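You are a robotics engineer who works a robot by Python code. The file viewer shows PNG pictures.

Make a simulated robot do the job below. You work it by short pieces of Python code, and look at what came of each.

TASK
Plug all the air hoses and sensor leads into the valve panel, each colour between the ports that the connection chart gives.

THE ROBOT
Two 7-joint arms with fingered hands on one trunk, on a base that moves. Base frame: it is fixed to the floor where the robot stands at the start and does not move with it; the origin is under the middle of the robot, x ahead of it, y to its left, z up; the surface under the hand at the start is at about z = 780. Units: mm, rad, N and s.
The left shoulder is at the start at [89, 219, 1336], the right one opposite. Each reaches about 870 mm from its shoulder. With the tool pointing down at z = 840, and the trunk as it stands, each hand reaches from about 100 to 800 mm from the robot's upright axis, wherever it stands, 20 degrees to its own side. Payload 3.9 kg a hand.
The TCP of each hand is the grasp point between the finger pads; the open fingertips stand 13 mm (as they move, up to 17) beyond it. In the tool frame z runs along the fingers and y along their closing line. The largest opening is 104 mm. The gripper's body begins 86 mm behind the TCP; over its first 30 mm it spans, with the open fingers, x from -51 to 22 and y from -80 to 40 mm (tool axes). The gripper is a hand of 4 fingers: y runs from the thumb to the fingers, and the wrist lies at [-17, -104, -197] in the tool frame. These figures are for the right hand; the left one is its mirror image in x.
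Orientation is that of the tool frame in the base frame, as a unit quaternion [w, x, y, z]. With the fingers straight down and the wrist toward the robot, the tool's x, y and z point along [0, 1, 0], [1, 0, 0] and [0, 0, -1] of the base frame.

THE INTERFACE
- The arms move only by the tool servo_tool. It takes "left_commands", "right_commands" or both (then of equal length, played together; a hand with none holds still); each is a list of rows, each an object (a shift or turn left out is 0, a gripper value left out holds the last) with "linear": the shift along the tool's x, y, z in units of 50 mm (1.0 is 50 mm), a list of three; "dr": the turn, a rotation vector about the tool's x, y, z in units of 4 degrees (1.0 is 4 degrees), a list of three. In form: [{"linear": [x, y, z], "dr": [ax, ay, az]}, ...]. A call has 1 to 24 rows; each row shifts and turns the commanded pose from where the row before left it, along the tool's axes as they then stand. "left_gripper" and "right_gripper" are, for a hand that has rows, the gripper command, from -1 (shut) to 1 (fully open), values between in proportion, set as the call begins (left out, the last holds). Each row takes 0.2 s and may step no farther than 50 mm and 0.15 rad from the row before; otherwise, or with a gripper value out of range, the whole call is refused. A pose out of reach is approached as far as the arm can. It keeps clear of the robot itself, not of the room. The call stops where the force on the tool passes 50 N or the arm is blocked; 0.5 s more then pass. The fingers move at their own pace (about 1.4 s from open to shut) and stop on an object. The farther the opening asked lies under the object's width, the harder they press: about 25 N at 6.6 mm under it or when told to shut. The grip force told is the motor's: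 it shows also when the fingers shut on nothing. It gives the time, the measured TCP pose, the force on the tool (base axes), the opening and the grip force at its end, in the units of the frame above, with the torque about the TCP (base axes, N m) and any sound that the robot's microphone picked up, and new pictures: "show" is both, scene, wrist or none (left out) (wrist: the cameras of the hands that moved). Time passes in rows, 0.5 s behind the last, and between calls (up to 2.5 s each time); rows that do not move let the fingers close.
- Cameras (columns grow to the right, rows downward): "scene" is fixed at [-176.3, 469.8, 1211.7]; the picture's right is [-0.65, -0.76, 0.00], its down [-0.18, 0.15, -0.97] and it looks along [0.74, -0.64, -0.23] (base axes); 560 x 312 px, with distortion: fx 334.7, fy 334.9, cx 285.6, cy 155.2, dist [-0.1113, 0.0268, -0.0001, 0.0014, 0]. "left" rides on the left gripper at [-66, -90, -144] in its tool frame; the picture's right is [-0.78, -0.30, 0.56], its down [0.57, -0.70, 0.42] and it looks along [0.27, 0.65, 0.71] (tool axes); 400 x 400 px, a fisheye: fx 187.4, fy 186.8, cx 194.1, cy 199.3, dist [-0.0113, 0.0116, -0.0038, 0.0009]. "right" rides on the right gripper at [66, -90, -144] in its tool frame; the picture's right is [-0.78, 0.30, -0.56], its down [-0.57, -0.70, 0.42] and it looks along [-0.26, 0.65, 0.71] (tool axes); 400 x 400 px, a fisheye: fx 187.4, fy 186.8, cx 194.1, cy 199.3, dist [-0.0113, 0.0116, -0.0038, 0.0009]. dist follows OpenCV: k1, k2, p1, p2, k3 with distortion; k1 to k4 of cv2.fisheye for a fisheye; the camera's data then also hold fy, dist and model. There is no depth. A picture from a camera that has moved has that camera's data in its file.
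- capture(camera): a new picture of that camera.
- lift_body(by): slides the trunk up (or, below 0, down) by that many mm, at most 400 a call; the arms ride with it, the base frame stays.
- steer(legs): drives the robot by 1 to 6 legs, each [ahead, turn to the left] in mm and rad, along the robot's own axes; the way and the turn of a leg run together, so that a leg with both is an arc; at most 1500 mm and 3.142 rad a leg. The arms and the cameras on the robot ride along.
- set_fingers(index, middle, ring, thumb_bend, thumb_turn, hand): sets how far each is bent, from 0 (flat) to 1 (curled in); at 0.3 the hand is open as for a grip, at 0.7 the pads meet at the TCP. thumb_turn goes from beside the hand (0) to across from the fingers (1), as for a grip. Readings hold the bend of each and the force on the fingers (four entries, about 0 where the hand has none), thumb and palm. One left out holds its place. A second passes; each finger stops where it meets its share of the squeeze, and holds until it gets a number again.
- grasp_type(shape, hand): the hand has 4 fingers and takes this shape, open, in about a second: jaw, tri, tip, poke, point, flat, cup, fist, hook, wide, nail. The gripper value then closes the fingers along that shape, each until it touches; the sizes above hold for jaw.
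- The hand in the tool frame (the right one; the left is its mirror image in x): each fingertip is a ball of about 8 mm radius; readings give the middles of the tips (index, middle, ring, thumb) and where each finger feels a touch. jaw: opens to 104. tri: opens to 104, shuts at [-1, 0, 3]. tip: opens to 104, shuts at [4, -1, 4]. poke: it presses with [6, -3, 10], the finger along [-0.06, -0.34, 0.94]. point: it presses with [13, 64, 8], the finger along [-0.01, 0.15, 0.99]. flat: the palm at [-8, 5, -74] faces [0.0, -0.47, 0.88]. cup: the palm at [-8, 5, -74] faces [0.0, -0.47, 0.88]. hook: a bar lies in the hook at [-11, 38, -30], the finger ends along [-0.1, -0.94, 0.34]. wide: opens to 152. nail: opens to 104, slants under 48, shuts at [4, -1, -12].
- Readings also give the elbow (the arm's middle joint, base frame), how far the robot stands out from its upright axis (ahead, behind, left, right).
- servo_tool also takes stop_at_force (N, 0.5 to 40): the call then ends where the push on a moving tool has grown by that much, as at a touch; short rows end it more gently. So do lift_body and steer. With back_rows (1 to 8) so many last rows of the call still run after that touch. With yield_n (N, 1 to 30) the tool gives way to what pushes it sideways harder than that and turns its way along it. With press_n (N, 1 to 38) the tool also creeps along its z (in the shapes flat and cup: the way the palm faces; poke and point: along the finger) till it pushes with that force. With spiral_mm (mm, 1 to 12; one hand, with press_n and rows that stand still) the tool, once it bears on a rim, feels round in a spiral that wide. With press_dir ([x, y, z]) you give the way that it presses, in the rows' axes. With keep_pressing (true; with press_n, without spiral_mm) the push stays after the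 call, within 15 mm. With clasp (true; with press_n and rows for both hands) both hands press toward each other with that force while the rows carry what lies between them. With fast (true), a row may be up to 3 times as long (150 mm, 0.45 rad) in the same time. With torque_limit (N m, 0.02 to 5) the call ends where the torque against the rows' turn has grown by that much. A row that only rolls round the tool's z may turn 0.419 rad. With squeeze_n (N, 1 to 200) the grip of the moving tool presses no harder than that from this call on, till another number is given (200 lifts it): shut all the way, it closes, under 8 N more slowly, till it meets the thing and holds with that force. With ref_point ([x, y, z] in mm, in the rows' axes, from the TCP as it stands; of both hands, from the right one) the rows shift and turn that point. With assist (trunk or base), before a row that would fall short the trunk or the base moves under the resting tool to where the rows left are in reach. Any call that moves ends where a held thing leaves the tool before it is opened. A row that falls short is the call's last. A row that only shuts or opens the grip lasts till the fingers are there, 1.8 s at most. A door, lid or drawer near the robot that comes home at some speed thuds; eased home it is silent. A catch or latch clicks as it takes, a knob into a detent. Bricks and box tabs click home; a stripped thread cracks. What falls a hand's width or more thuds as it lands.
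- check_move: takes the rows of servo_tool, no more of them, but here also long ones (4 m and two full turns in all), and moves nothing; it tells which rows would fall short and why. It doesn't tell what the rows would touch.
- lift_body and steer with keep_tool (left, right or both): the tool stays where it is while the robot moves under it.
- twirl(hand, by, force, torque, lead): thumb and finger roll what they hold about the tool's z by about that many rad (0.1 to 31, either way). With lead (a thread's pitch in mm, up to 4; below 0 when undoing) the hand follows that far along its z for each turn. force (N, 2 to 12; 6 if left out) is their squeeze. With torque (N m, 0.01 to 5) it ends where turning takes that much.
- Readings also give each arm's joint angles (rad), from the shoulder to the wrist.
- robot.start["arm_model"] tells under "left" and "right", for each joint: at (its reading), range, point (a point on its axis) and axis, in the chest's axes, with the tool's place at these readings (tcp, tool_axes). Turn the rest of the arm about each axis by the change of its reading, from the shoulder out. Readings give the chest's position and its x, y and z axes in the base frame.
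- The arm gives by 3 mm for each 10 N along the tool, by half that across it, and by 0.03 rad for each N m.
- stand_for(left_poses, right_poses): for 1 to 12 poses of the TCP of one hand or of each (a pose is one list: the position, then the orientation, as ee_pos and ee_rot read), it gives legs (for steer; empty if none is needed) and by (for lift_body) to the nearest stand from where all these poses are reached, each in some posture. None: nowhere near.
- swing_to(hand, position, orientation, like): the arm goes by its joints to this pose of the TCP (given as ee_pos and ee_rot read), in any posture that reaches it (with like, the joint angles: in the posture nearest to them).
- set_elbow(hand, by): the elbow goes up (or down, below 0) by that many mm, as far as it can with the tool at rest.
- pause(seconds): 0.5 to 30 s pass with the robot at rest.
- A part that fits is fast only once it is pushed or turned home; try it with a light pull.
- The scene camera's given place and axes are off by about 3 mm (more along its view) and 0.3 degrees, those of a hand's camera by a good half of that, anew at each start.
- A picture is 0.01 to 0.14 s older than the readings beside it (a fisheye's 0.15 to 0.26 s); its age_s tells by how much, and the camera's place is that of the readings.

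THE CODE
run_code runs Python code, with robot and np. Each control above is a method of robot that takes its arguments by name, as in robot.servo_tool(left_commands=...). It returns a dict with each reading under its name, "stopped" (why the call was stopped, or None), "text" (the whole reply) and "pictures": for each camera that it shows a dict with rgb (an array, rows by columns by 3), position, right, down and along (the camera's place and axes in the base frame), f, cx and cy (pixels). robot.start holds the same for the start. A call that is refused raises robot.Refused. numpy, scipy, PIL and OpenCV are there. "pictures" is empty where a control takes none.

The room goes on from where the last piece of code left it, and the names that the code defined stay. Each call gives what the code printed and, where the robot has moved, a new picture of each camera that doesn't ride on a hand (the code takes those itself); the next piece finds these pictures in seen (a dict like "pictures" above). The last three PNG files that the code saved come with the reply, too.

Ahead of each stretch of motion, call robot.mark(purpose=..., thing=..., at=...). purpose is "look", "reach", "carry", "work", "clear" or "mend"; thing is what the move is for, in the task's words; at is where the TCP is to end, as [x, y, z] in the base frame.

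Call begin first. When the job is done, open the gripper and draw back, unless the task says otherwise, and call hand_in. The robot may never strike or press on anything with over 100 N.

Request:
begin()

```text
The code runs in /workdir/runs/start0.
time: 0.0
left_ee_pos: [566.3, 12.6, 1279.9]
left_ee_rot: [0.0, 0.707, 0.707, 0.0]
left_force: [0.2, -0.5, 0.2]
left_ft_torque: [-0.01, 0.01, 0.0]
left_grip_width: 103.4
left_grip_force: 0.1
left_shape: jaw
left_bend: [0.3, 0.3, 0.3, 0.3, 0.98]
left_finger forces: [0.0, 0.1, 0.1, 0.0, 0.0, 0.0]
left_fingertips: [[-12.2, 59.0, 3.2], [11.6, 60.4, 4.3], [36.0, 60.4, 0.2], [-0.2, -59.2, 1.6]]
left_joint angles: [1.243, 0.63, -0.756, 1.962, 0.855, -1.887, 1.225]
left_elbow: [362.9, 313.5, 1291.0]
right_ee_pos: [379.9, -416.8, 1280.2]
right_ee_rot: [0.0, 0.707, 0.707, 0.0]
right_force: [0.7, 0.6, -0.1]
right_ft_torque: [0.01, -0.02, 0.0]
right_grip_width: 103.8
right_grip_force: 0.0
right_shape: jaw
right_bend: [0.3, 0.3, 0.3, 0.3, 0.98]
right_finger forces: [0.1, 0.0, 0.1, 0.0, 0.0, 0.0]
right_fingertips: [[12.2, 58.9, 3.3], [-11.2, 60.5, 3.9], [-34.7, 59.0, -0.7], [0.0, -60.5, 0.9]]
right_joint angles: [-0.003, 0.988, 0.827, 2.431, 1.326, -1.965, 0.412]
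right_elbow: [90.7, -478.2, 1183.2]
trunk travel left (down, up): [-775.0, 165.0]
robot x, y, heading: [-0.3, -2.3, 0.001]
stands out: [644.0, 235.0, 381.0, 552.0]
chest position: [-0.7, -0.5, 1322.0]
chest axes: [[1.0, 0.0, -0.0002], [0.0, 1.0, 0.0001], [0.0002, -0.0001, 1.0]]
at 0 s; pictures: scene
```

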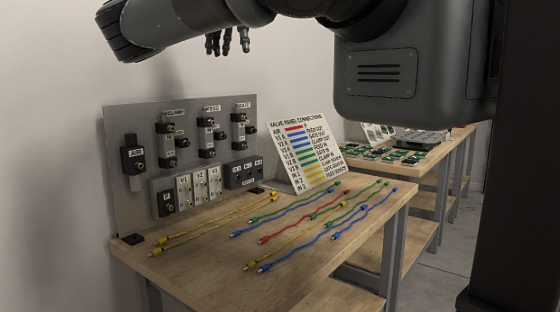

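```python
from PIL import Image
import cv2, json
print(robot.start.keys())
print(robot.start['arm_model'])
def save(p,name,s=1):
    im=Image.fromarray(np.asarray(p['rgb']).astype(np.uint8))
    if s!=1: im=im.resize((int(im.width*s),int(im.height*s)),Image.LANCZOS)
    im.save(name)
P0={}
for c in ['scene','left','right']:
    r=robot.capture(camera=c)
    p=r['pictures'][c]
    P0[c]=p
    print(c,{k:v for k,v in p.items() if k!='rgb'})
    save(p,c+'0.png',3 if c=='scene' else 2.5)
```

```text
dict_keys(['stopped', 'text', 'time', 'left_ee_pos', 'left_ee_rot', 'left_force', 'left_ft_torque', 'left_grip_width', 'left_grip_force', 'left_shape', 'left_bend', 'left_finger forces', 'left_fingertips', 'left_joint angles', 'left_elbow', 'right_ee_pos', 'right_ee_rot', 'right_force', 'right_ft_torque', 'right_grip_width', 'right_grip_force', 'right_shape', 'right_bend', 'right_finger forces', 'right_fingertips', 'right_joint angles', 'right_elbow', 'trunk travel left (down, up)', 'robot x, y, heading', 'stands out', 'chest position', 'chest axes', 'pictures', 'arm_model'])
{'left': {'at': [1.2425, 0.63024, -0.75608, 1.96175, 0.85504, -1.8867, 1.22487], 'range': [[-1.15192, 2.96706], [-0.40143, 2.56563], [-2.56563, 2.56563], [0.03491, 2.51327], [-2.86234, 2.86234], [-2.00713, 2.00713], [-3.00197, 3.00197]], 'point': [[69.8, 153.7, 0.1], [89.2, 219.1, 13.4], [166.9, 253.8, -3.6], [361.4, 310.9, -31.3], [398.8, 215.2, 16.0], [461.4, 28.9, 153.4], [494.5, 28.9, 109.5]], 'axis': [[0.0, -0.9554, -0.2954], [0.3223, -0.2796, 0.9044], [-0.8954, -0.4, 0.1955], [0.0022, -0.4432, -0.8964], [-0.0704, 0.8942, -0.4422], [-0.7512, -0.3392, -0.5663], [-0.6019, 0.0, 0.7985]], 'slides': [False, False, False, False, False, False, False], 'tcp': [565.8, 12.1, -43.1], 'tool_axes': [[-0.0001, 1.0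, -0.0001], [1.0, 0.0001, 0.0002], [0.0002, -0.0001, -1.0]]}, 'right': {'at': [-0.00367, 0.98855, 0.82746, 2.43194, 1.3261, -1.96542, 0.41172], 'range': [[-1.15192, 2.96706], [-0.40143, 2.56563], [-2.56563, 2.56563], [0.03491, 2.51327], [-2.86234, 2.86234], [-2.00713, 2.00713], [-3.00197, 3.00197]], 'point': [[69.8, -153.4, 0.1], [69.7, -222.9, 0.1], [69.5, -295.3, -47.6], [89.1, -476.5, -140.6], [152.8, -461.6, -48.4], [275.4, -432.4, 155.6], [308.5, -432.4, 111.7]], 'axis': [[0.0, -0.9553, 0.2956], [-1.0, 0.0011, 0.0033], [-0.0027, -0.8353, -0.5498], [-0.7347, -0.3713, 0.5678], [0.4441, 0.3694, 0.8163], [0.3196, -0.9164, 0.2409], [0.6019, 0.0, -0.7985]], 'slides': [False, False, False, False, False, False, False], 'tcp': [379.9, -415.6, -41.0], 'tool_axes': [[0.0, 1.0, 0.0], [1.0, 0.0, 0.0002], [0.0002, 0.0, -1.0]]}}
scene {'position': array([-176.3,  469.8, 1211.7]), 'right': array([-0.6536, -0.7568,  0.    ]), 'down': array([-0.1751,  0.1512, -0.9729]), 'along': array([ 0.7363, -0.6359, -0.2313]), 'f': 334.7, 'cx': 285.6, 'cy': 155.2, 'fy': 334.9, 'dist': array([-1.113e-01,  2.680e-02, -1.000e-04,  1.400e-03,  0.000e+00]), 'model': 'radial', 'age_s': 0.023}
left {'position': array([ 477.7,  -54. , 1421.4]), 'right': array([-0.2959, -0.7762, -0.5568]), 'down': array([-0.7017,  0.5721, -0.4246]), 'along': array([ 0.6481,  0.2651, -0.714 ]), 'f': 187.4, 'cx': 194.1, 'cy': 199.3, 'fy': 186.8, 'dist': array([-0.0113,  0.0116, -0.0038,  0.0009]), 'model': 'fisheye', 'age_s': 0.185}
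right {'position': array([ 290. , -350.8, 1425.4]), 'right': array([ 0.2962, -0.7768,  0.5557]), 'down': array([-0.7032, -0.5711, -0.4234]), 'along': array([ 0.6463, -0.2654, -0.7155]), 'f': 187.4, 'cx': 194.1, 'cy': 199.3, 'fy': 186.8, 'dist': array([-0.0113,  0.0116, -0.0038,  0.0009]), 'model': 'fisheye', 'age_s': 0.19}
at 0 s; pictures: scene0.png, left0.png, right0.png
```

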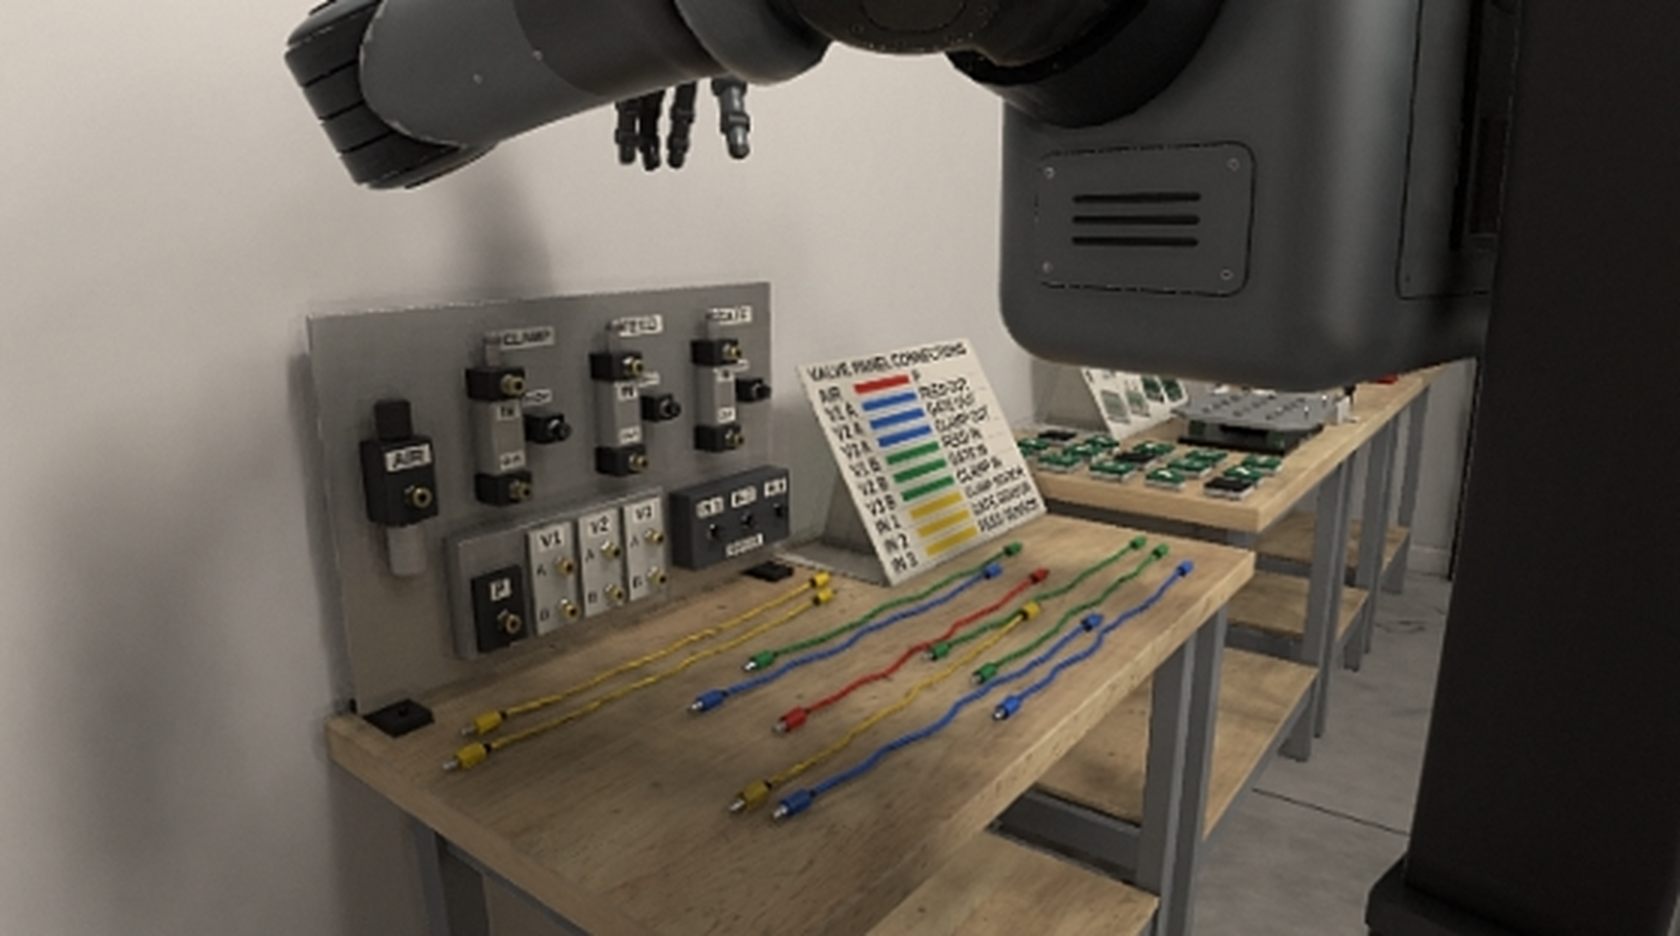

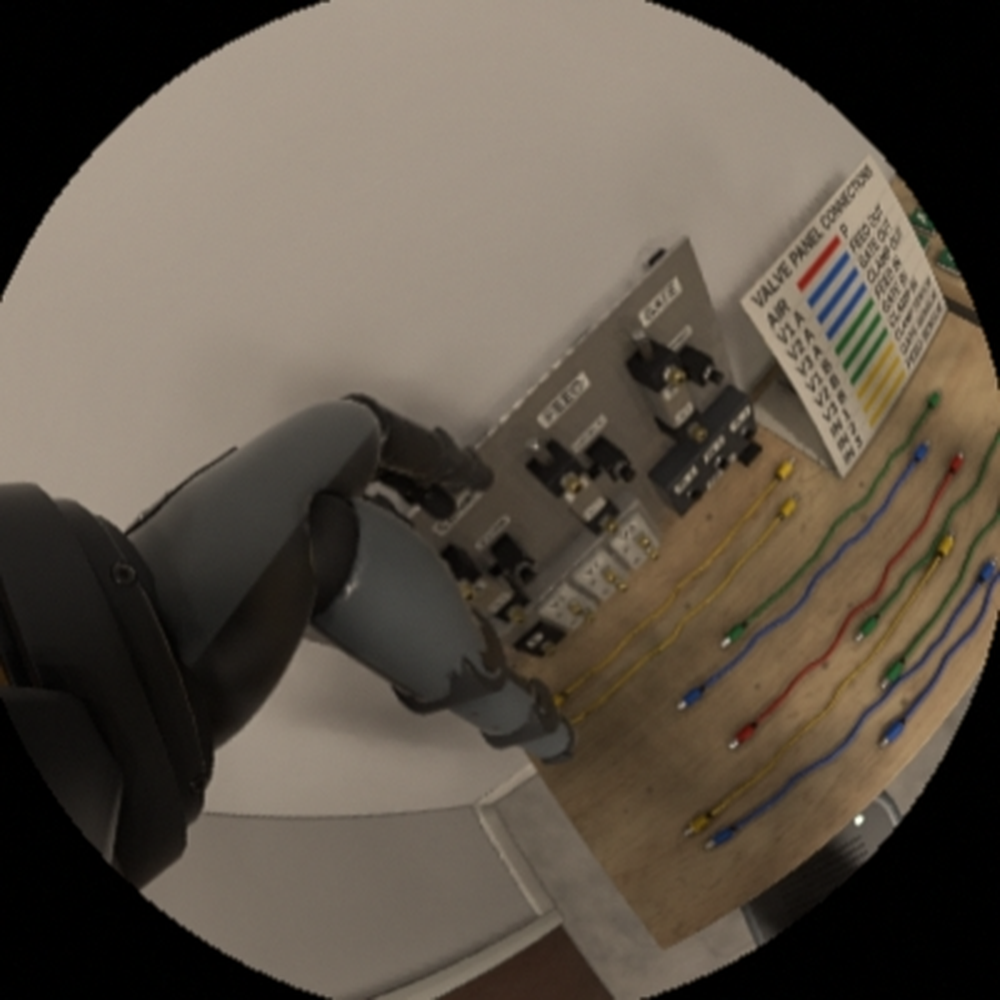

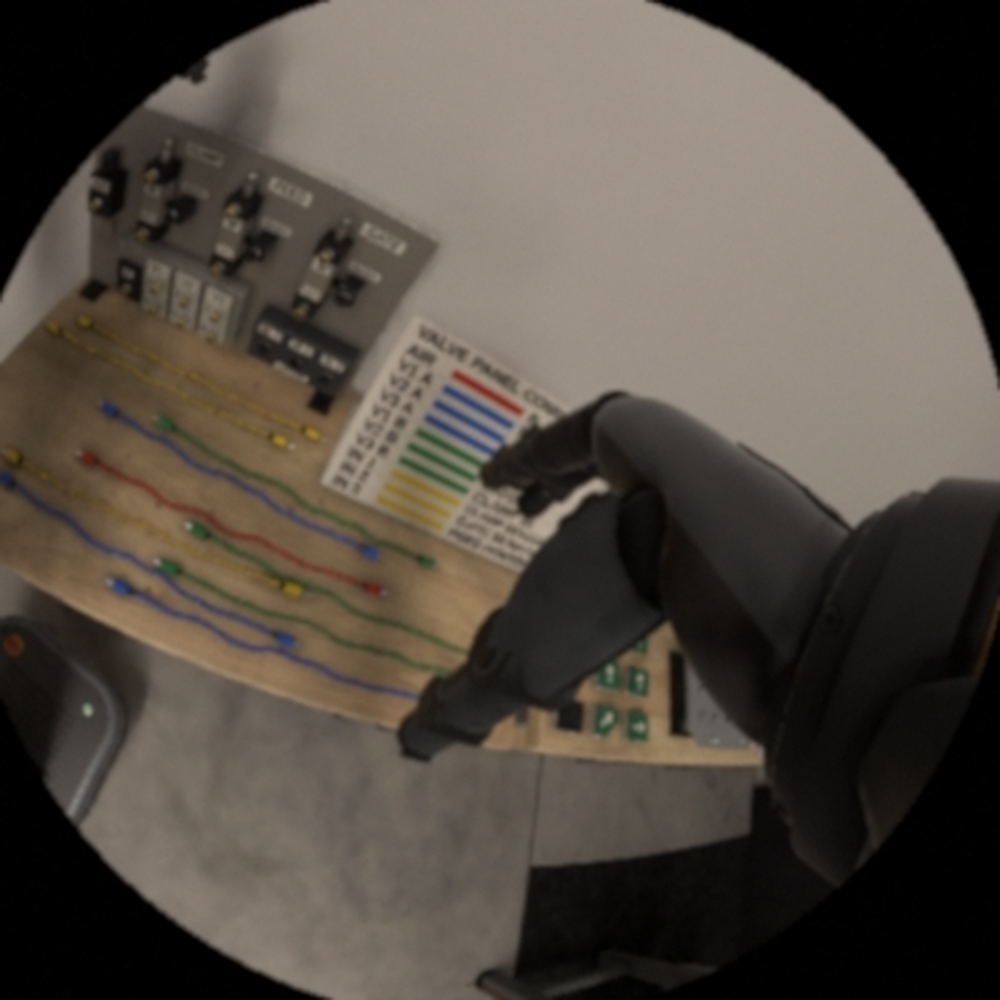

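```python
from scipy.spatial.transform import Rotation as Rot
def camR(p): return np.array([p['right'],p['down'],p['along']],float)
def Kmat(p): return np.array([[p['f'],0,p['cx']],[0,p['fy'],p['cy']],[0,0,1]],float)
def proj(p,X):
    X=np.atleast_2d(np.asarray(X,float)); c=(X-p['position'])@camR(p).T
    d=p['dist']
    if p['model']=='fisheye':
        r=np.hypot(c[:,0],c[:,1]); th=np.arctan2(r,c[:,2])
        td=th*(1+d[0]*th**2+d[1]*th**4+d[2]*th**6+d[3]*th**8)
        s=td/np.maximum(r,1e-9)
        return np.stack([p['f']*c[:,0]*s+p['cx'],p['fy']*c[:,1]*s+p['cy']],1)
    x=c[:,0]/c[:,2];y=c[:,1]/c[:,2];r2=x*x+y*y
    k=1+d[0]*r2+d[1]*r2**2+d[4]*r2**3
    xd=x*k+2*d[2]*x*y+d[3]*(r2+2*x*x); yd=y*k+d[2]*(r2+2*y*y)+2*d[3]*x*y
    return np.stack([p['f']*xd+p['cx'],p['fy']*yd+p['cy']],1)
def ray(p,uv):
    u,v=uv; d=p['dist']
    if p['model']=='fisheye':
        x=(u-p['cx'])/p['f'];y=(v-p['cy'])/p['fy'];td=np.hypot(x,y);th=td
        for i in range(20): th=td/(1+d[0]*th**2+d[1]*th**4+d[2]*th**6+d[3]*th**8)
        c=np.array([x/max(td,1e-9)*np.sin(th),y/max(td,1e-9)*np.sin(th),np.cos(th)])
    else:
        n=cv2.undistortPointsIter(np.array([[[u,v]]],float),Kmat(p),np.array(d,float),None,None,(3,50,1e-9))[0,0]
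        c=np.array([n[0],n[1],1.]);c/=np.linalg.norm(c)
    w=camR(p).T@c
    return w/np.linalg.norm(w)
def onplane(p,uv,n,d0):
    r=ray(p,uv);n=np.asarray(n,float);t=(d0-n@p['position'])/(n@r);return p['position']+t*r
def onz(p,uv,z): return onplane(p,uv,[0,0,1],z)
def tri(obs):
    A=np.zeros((3,3));b=np.zeros(3)
    for p,uv in obs:
        r=ray(p,uv);M=np.eye(3)-np.outer(r,r);A+=M;b+=M@p['position']
    X=np.linalg.solve(A,b)
    return X,[np.round(proj(p,X)[0]-uv,1) for p,uv in obs]
def crop(p,box,s,name=None):
    im=Image.fromarray(np.asarray(p['rgb']).astype(np.uint8)).crop(box)
    im=im.resize((im.width*s,im.height*s),Image.BICUBIC)
    if name: im.save(name)
    return im
def rectify(p,O,U,V,w,h,res):
    # image of plane: pixel (i,j) -> O+U*i*res+V*j*res
    ii,jj=np.meshgrid(np.arange(int(w/res)),np.arange(int(h/res)))
    X=np.asarray(O,float)+ii.reshape(-1,1)*res*np.asarray(U,float)+jj.reshape(-1,1)*res*np.asarray(V,float)
    uv=proj(p,X).astype(np.float32)
    return cv2.remap(np.asarray(p['rgb']).astype(np.uint8),uv[:,0].reshape(ii.shape),uv[:,1].reshape(ii.shape),cv2.INTER_CUBIC)
crop(P0['scene'],(255,105,360,205),12,'a.png')
crop(P0['scene'],(95,85,275,255),8,'b.png')
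crop(P0['left'],(285,55,400,200),9,'c.png')
```

```text
at 0 s; pictures: a.png, b.png, c.png
```

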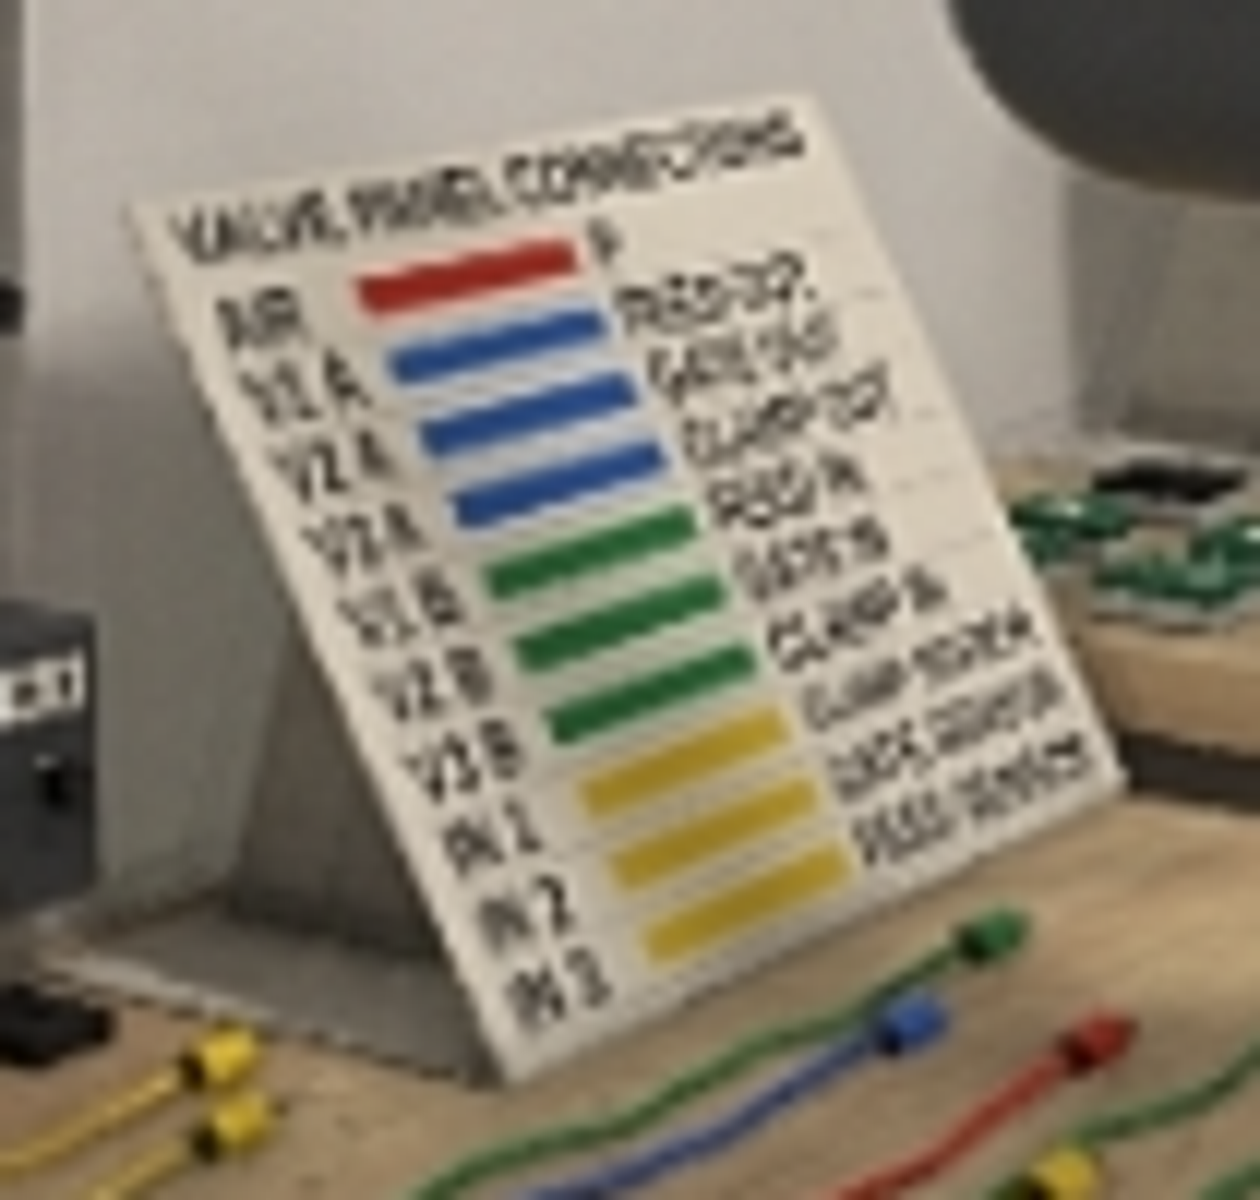

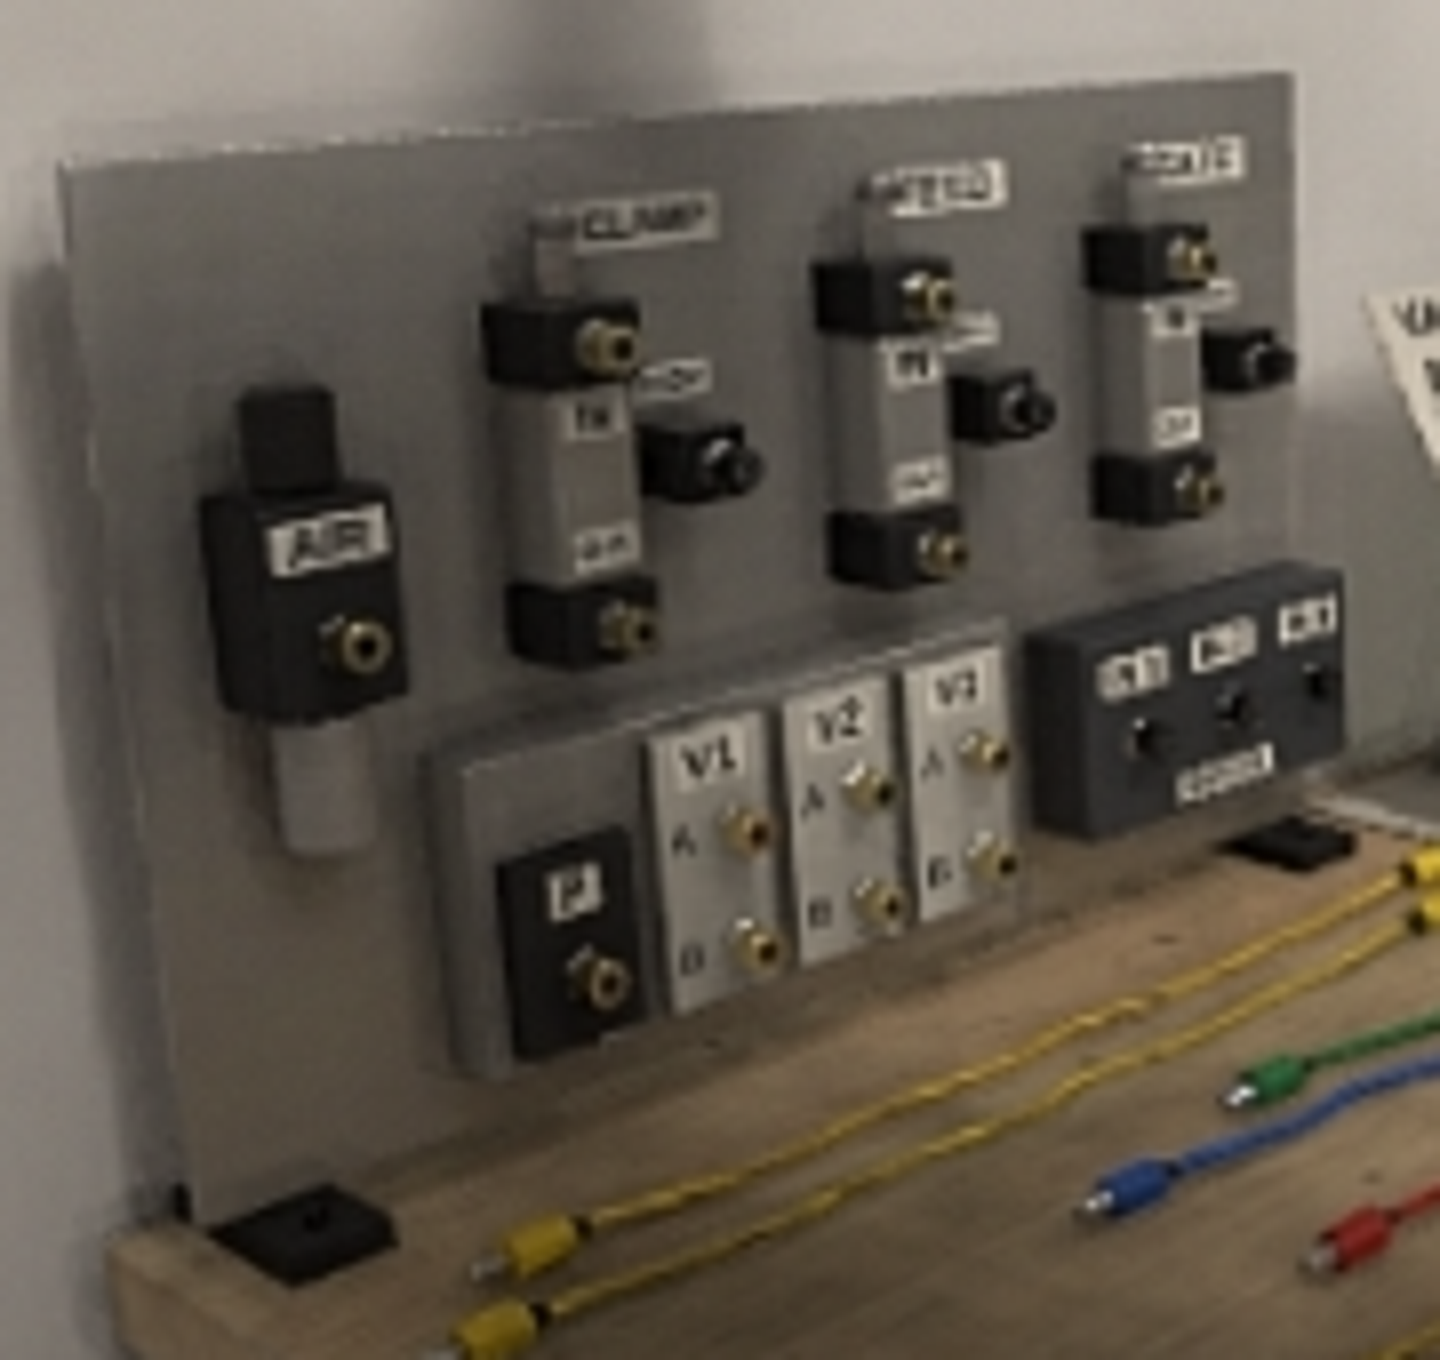

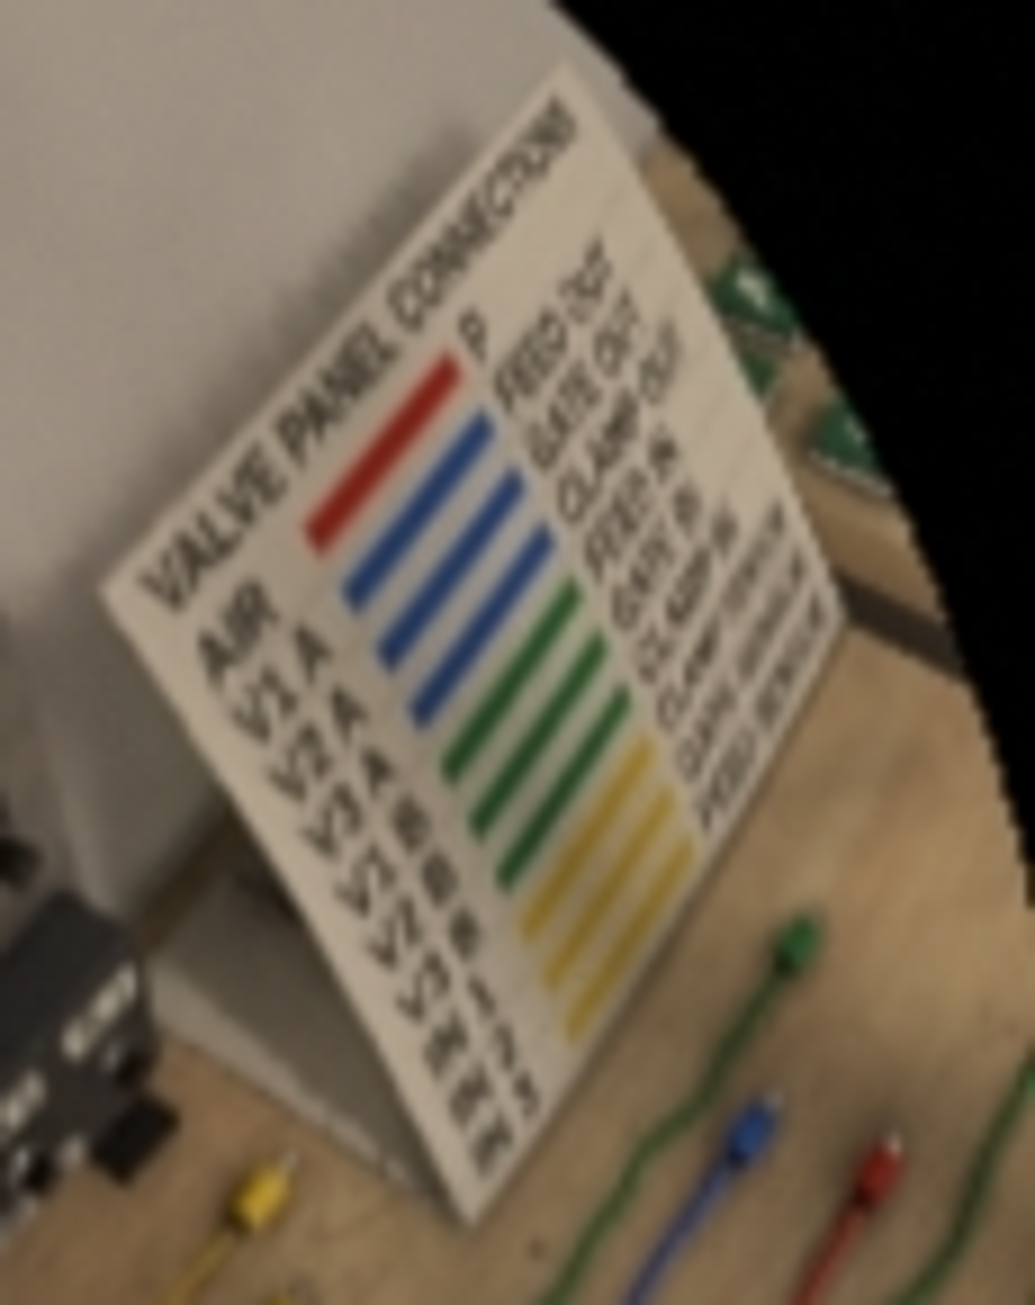

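```python
crop(P0['left'],(160,85,320,275),7,'a.png')
crop(P0['right'],(20,30,190,180),8,'b.png')
ims=[rectify(P0[c],[900,500,785],[0,-1,0],[-1,0,0],1200,750,1.5) for c in ['scene','left','right']]
Image.fromarray(np.vstack(ims)).save('c.png')
```

```text
at 0 s; pictures: a.png, b.png, c.png
```

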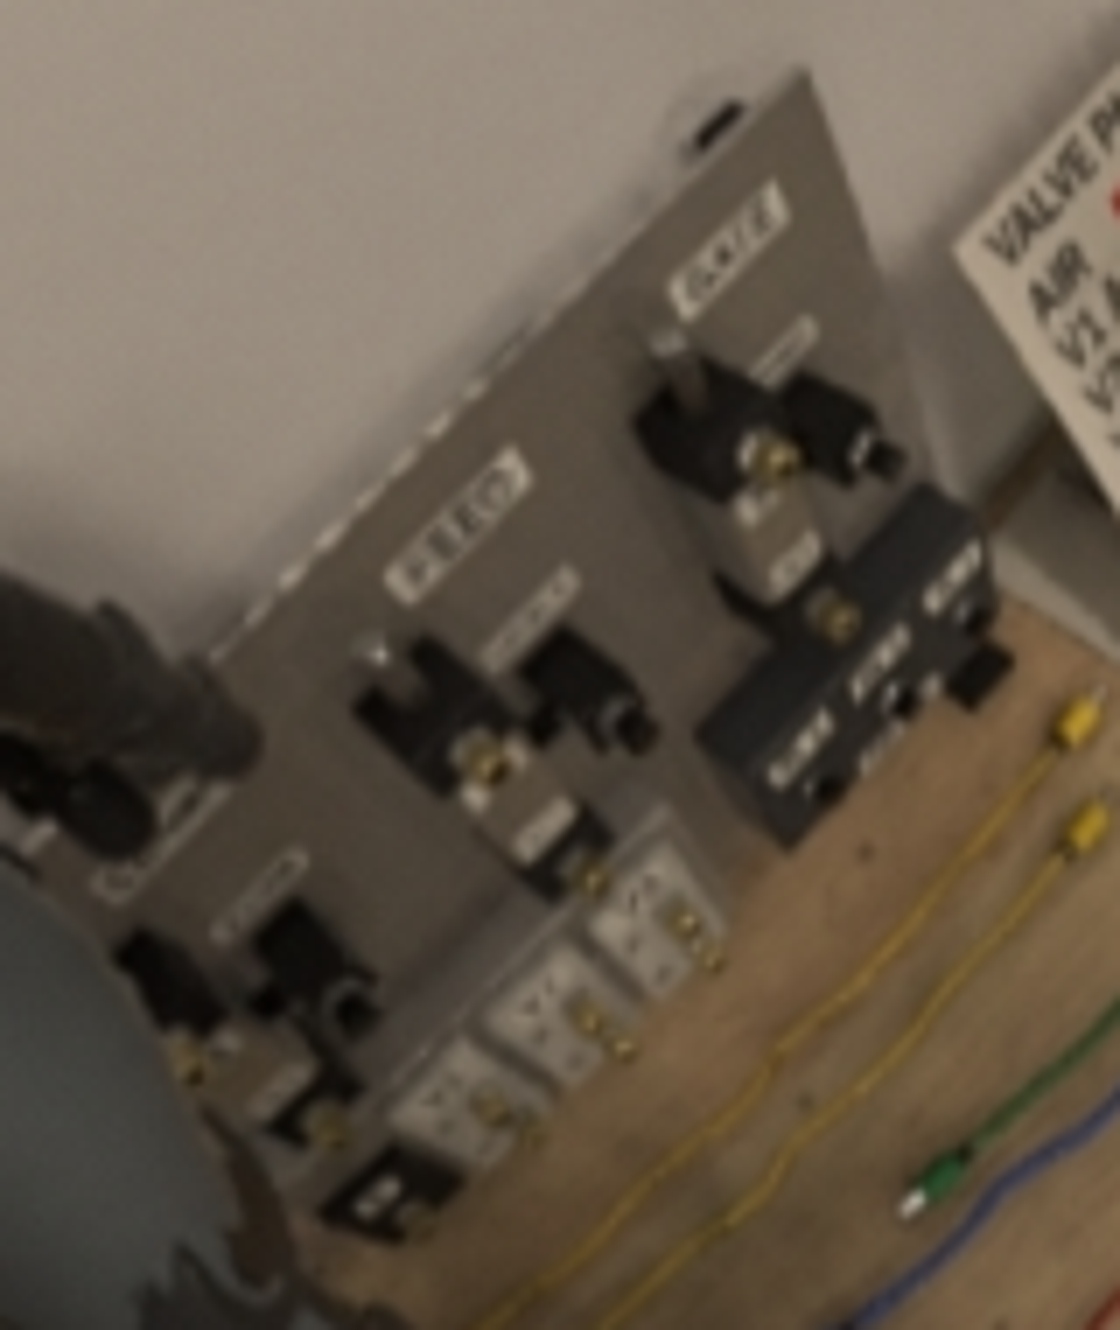

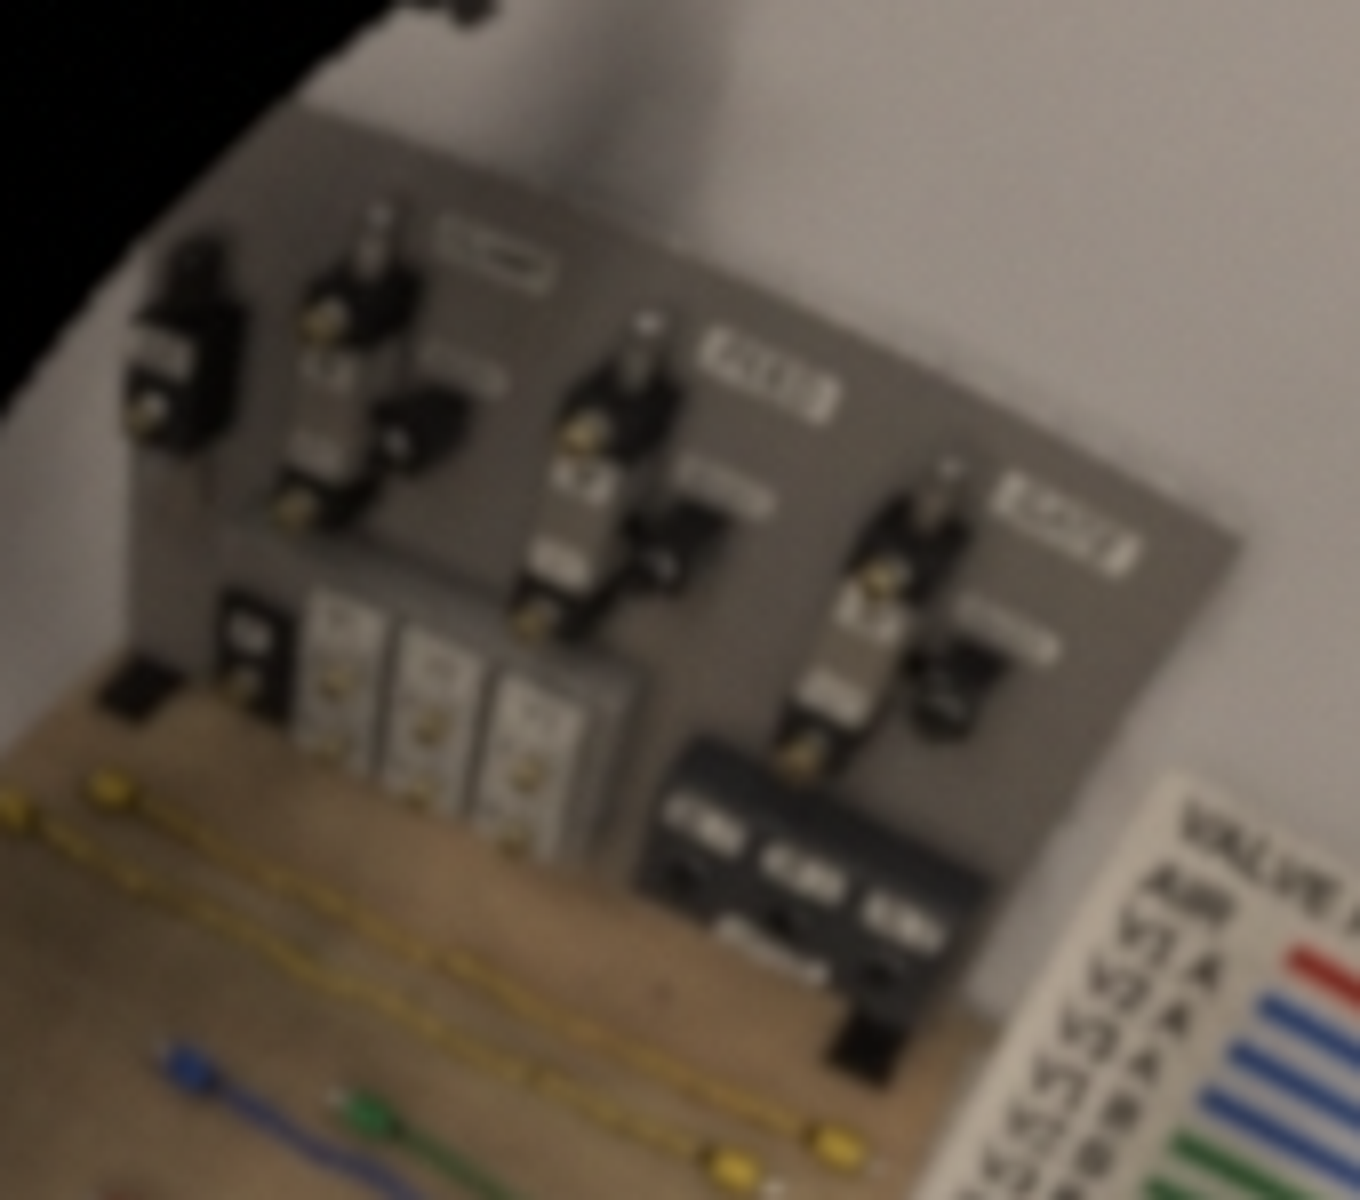

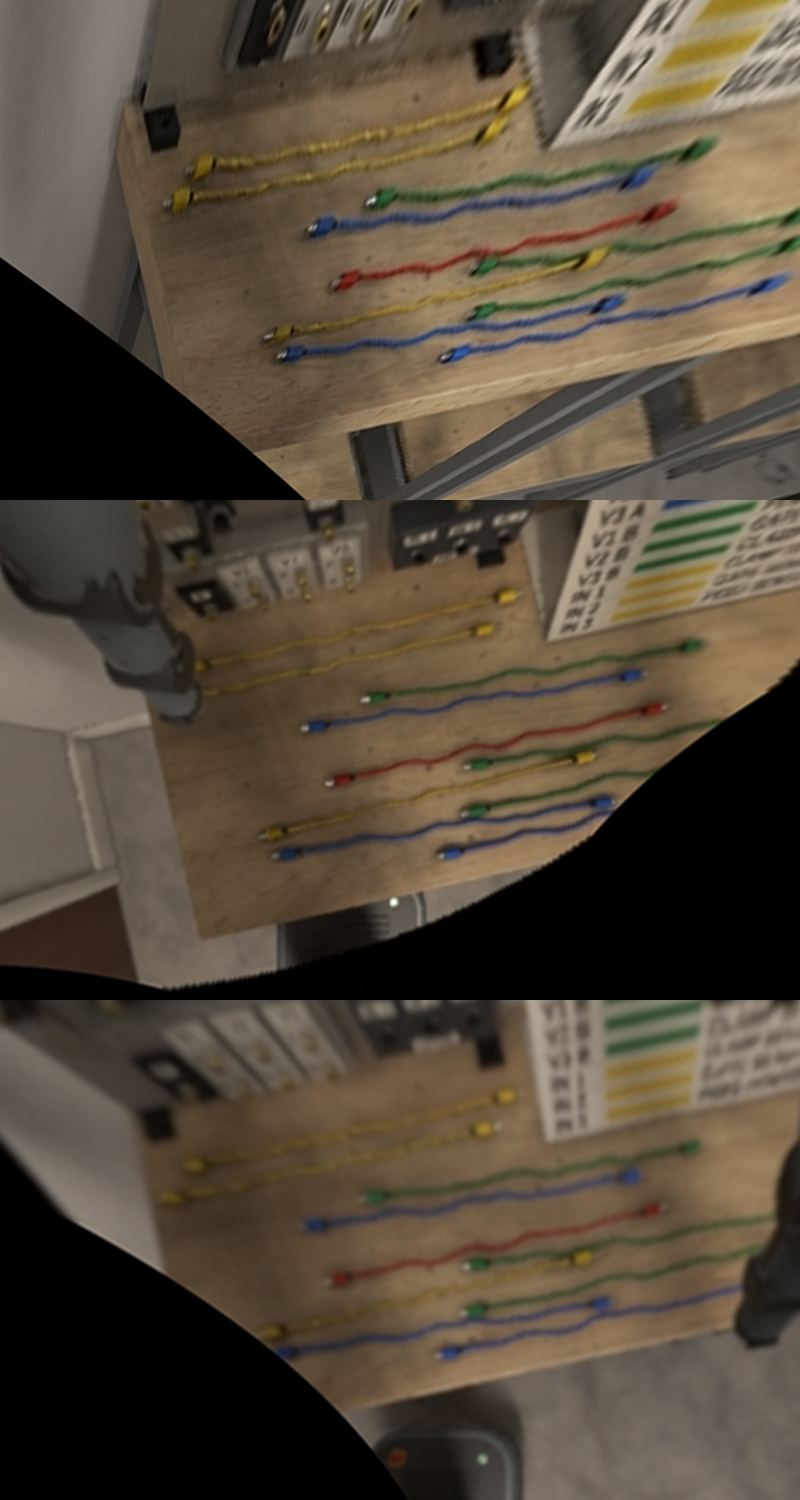

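```python
S={'AIR':(366,645),'CI':(623,348),'CO':(644,631),'CS':(745,465),'FI':(943,298),'FO':(955,552),'FS':(1040,410),'GI':(1204,259),'GO':(1213,493),'GS':(1280,363),'P':(609,985),'V1A':(758,831),'V1B':(767,951),'V2A':(880,791),'V2B':(889,906),'V3A':(997,755),'V3B':(1004,863),'IN1':(1150,740),'IN2':(1238,710),'IN3':(1322,685),'TR':(1293,72),'TL':(62,163)}
L={'FI':(488,768),'GI':(778,462),'GO':(838,620),'FO':(594,882),'CO':(330,1135),'CI':(192,1070),'FS':(636,735),'GS':(886,460),'CS':(358,1020),'V3A':(688,925),'V3B':(710,960),'V2A':(592,1022),'V2B':(624,1050),'V1A':(493,1113),'V1B':(530,1135),'P':(420,1225),'IN1':(826,790),'IN2':(905,703),'IN3':(973,615),'TR':(805,66)}
Rr={'AIR':(142,420),'CI':(318,325),'CO':(292,512),'FI':(578,438),'FO':(530,620),'GI':(878,583),'GO':(797,757),'P':(240,688),'V1A':(333,683),'V1B':(330,752),'V2A':(428,728),'V2B':(418,797),'V3A':(526,775),'V3B':(511,843),'IN1':(685,878),'IN2':(780,925),'IN3':(878,977),'CS':(392,455),'FS':(655,578),'GS':(940,720),'TR':(1245,540)}
def un(xy,o,s): return np.array([o[0]+xy[0]/s-.5,o[1]+xy[1]/s-.5])
OBS={}
X0={}
for k in S:
    obs=[(P0['scene'],un(S[k],(95,85),8))]
    if k in L: obs.append((P0['left'],un(L[k],(160,85),7)))
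    if k in Rr: obs.append((P0['right'],un(Rr[k],(20,30),8)))
    OBS[k]=obs
    if len(obs)>1:
        X,e=tri(obs);X0[k]=X;print(k,X.round(1),[x.tolist() for x in e])
A=np.array([X0[k] for k in X0 if k not in('TR',)])
c=np.polyfit(A[:,1],A[:,0],1);print(c,np.degrees(np.arctan(c[0])),(A[:,0]-np.polyval(c,A[:,1])).round(1))
crop(P0['scene'],(135,170,280,285),9,'a.png')
crop(P0['scene'],(260,165,415,250),9,'b.png')
crop(P0['left'],(215,145,400,350),7,'c.png')
```

```text
AIR [683.9 223.2 995.4] [[-0.8, -1.1], [-0.1, 0.9]]
CI [ 702.8  123.4 1080.2] [[-1.4, -1.6], [1.1, -0.8], [-0.7, 1.1]]
CO [704.5 124.8 980.5] [[-2.1, -1.5], [1.7, -0.6], [-0.7, 0.8]]
CS [ 715.4   76.8 1030.8] [[-1.6, -1.2], [1.5, -1.7], [-1.4, 1.0]]
FI [ 733.5  -15.2 1080.6] [[-1.7, -1.2], [1.9, -0.4], [-0.5, 0.8]]
FO [733.9 -15.  981.8] [[-1.8, -1.2], [1.3, -0.4], [-0.5, 1.0]]
FS [ 747.6  -63.  1029.3] [[-1.9, -0.9], [1.9, -1.4], [-1.1, 0.9]]
GI [ 765.8 -156.1 1080.1] [[-1.6, -0.8], [1.7, -0.2], [-0.3, 0.7]]
GO [ 764.9 -155.3  980.2] [[-2.0, -0.9], [1.7, 0.1], [-0.1, 0.8]]
GS [ 778.9 -202.7 1029.6] [[-1.8, -0.8], [1.5, -0.5], [-0.5, 1.0]]
P [700.4 151.  856.4] [[-2.2, -1.5], [1.3, -0.5], [-0.6, 1.0]]
V1A [711.6  84.8 895.6] [[-2.0, -1.2], [1.4, 0.2], [-0.0, 0.6]]
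V1B [712.9  84.9 848. ] [[-2.1, -1.1], [1.5, -0.0], [-0.2, 0.6]]
V2A [724.9  26.8 894.8] [[-1.6, -0.9], [1.0, -0.1], [-0.2, 0.7]]
V2B [724.8  26.8 847.8] [[-1.7, -0.9], [1.2, 0.0], [-0.1, 0.6]]
V3A [738.  -31.6 894.5] [[-1.6, -1.0], [1.0, 0.1], [-0.1, 0.8]]
V3B [737.6 -31.  848.4] [[-1.9, -0.8], [1.5, 0.2], [-0.0, 0.4]]
IN1 [ 764.  -121.   874.9] [[-1.4, -0.3], [1.3, -0.3], [-0.3, 0.2]]
IN2 [ 775.4 -175.3  875.6] [[-1.2, -0.4], [1.0, 0.0], [-0.0, 0.3]]
IN3 [ 789.5 -230.7  873.8] [[-1.5, -0.4], [1.4, 0.6], [0.4, 0.1]]
TR [ 843.  -259.2 1150.5] [[-1.5, -0.5], [2.2, 0.0], [0.0, 0.2]]
[-2.29925386e-01  7.32352081e+02] -12.948704175964806 [ 2.8 -1.2  0.8  0.7 -2.4 -1.9  0.8 -2.5 -3.2 -0.   2.8 -1.3  0.1 -1.3
 -1.4 -1.6 -1.9  3.8  2.7  4.1]
at 0 s; pictures: a.png, b.png, c.png
```

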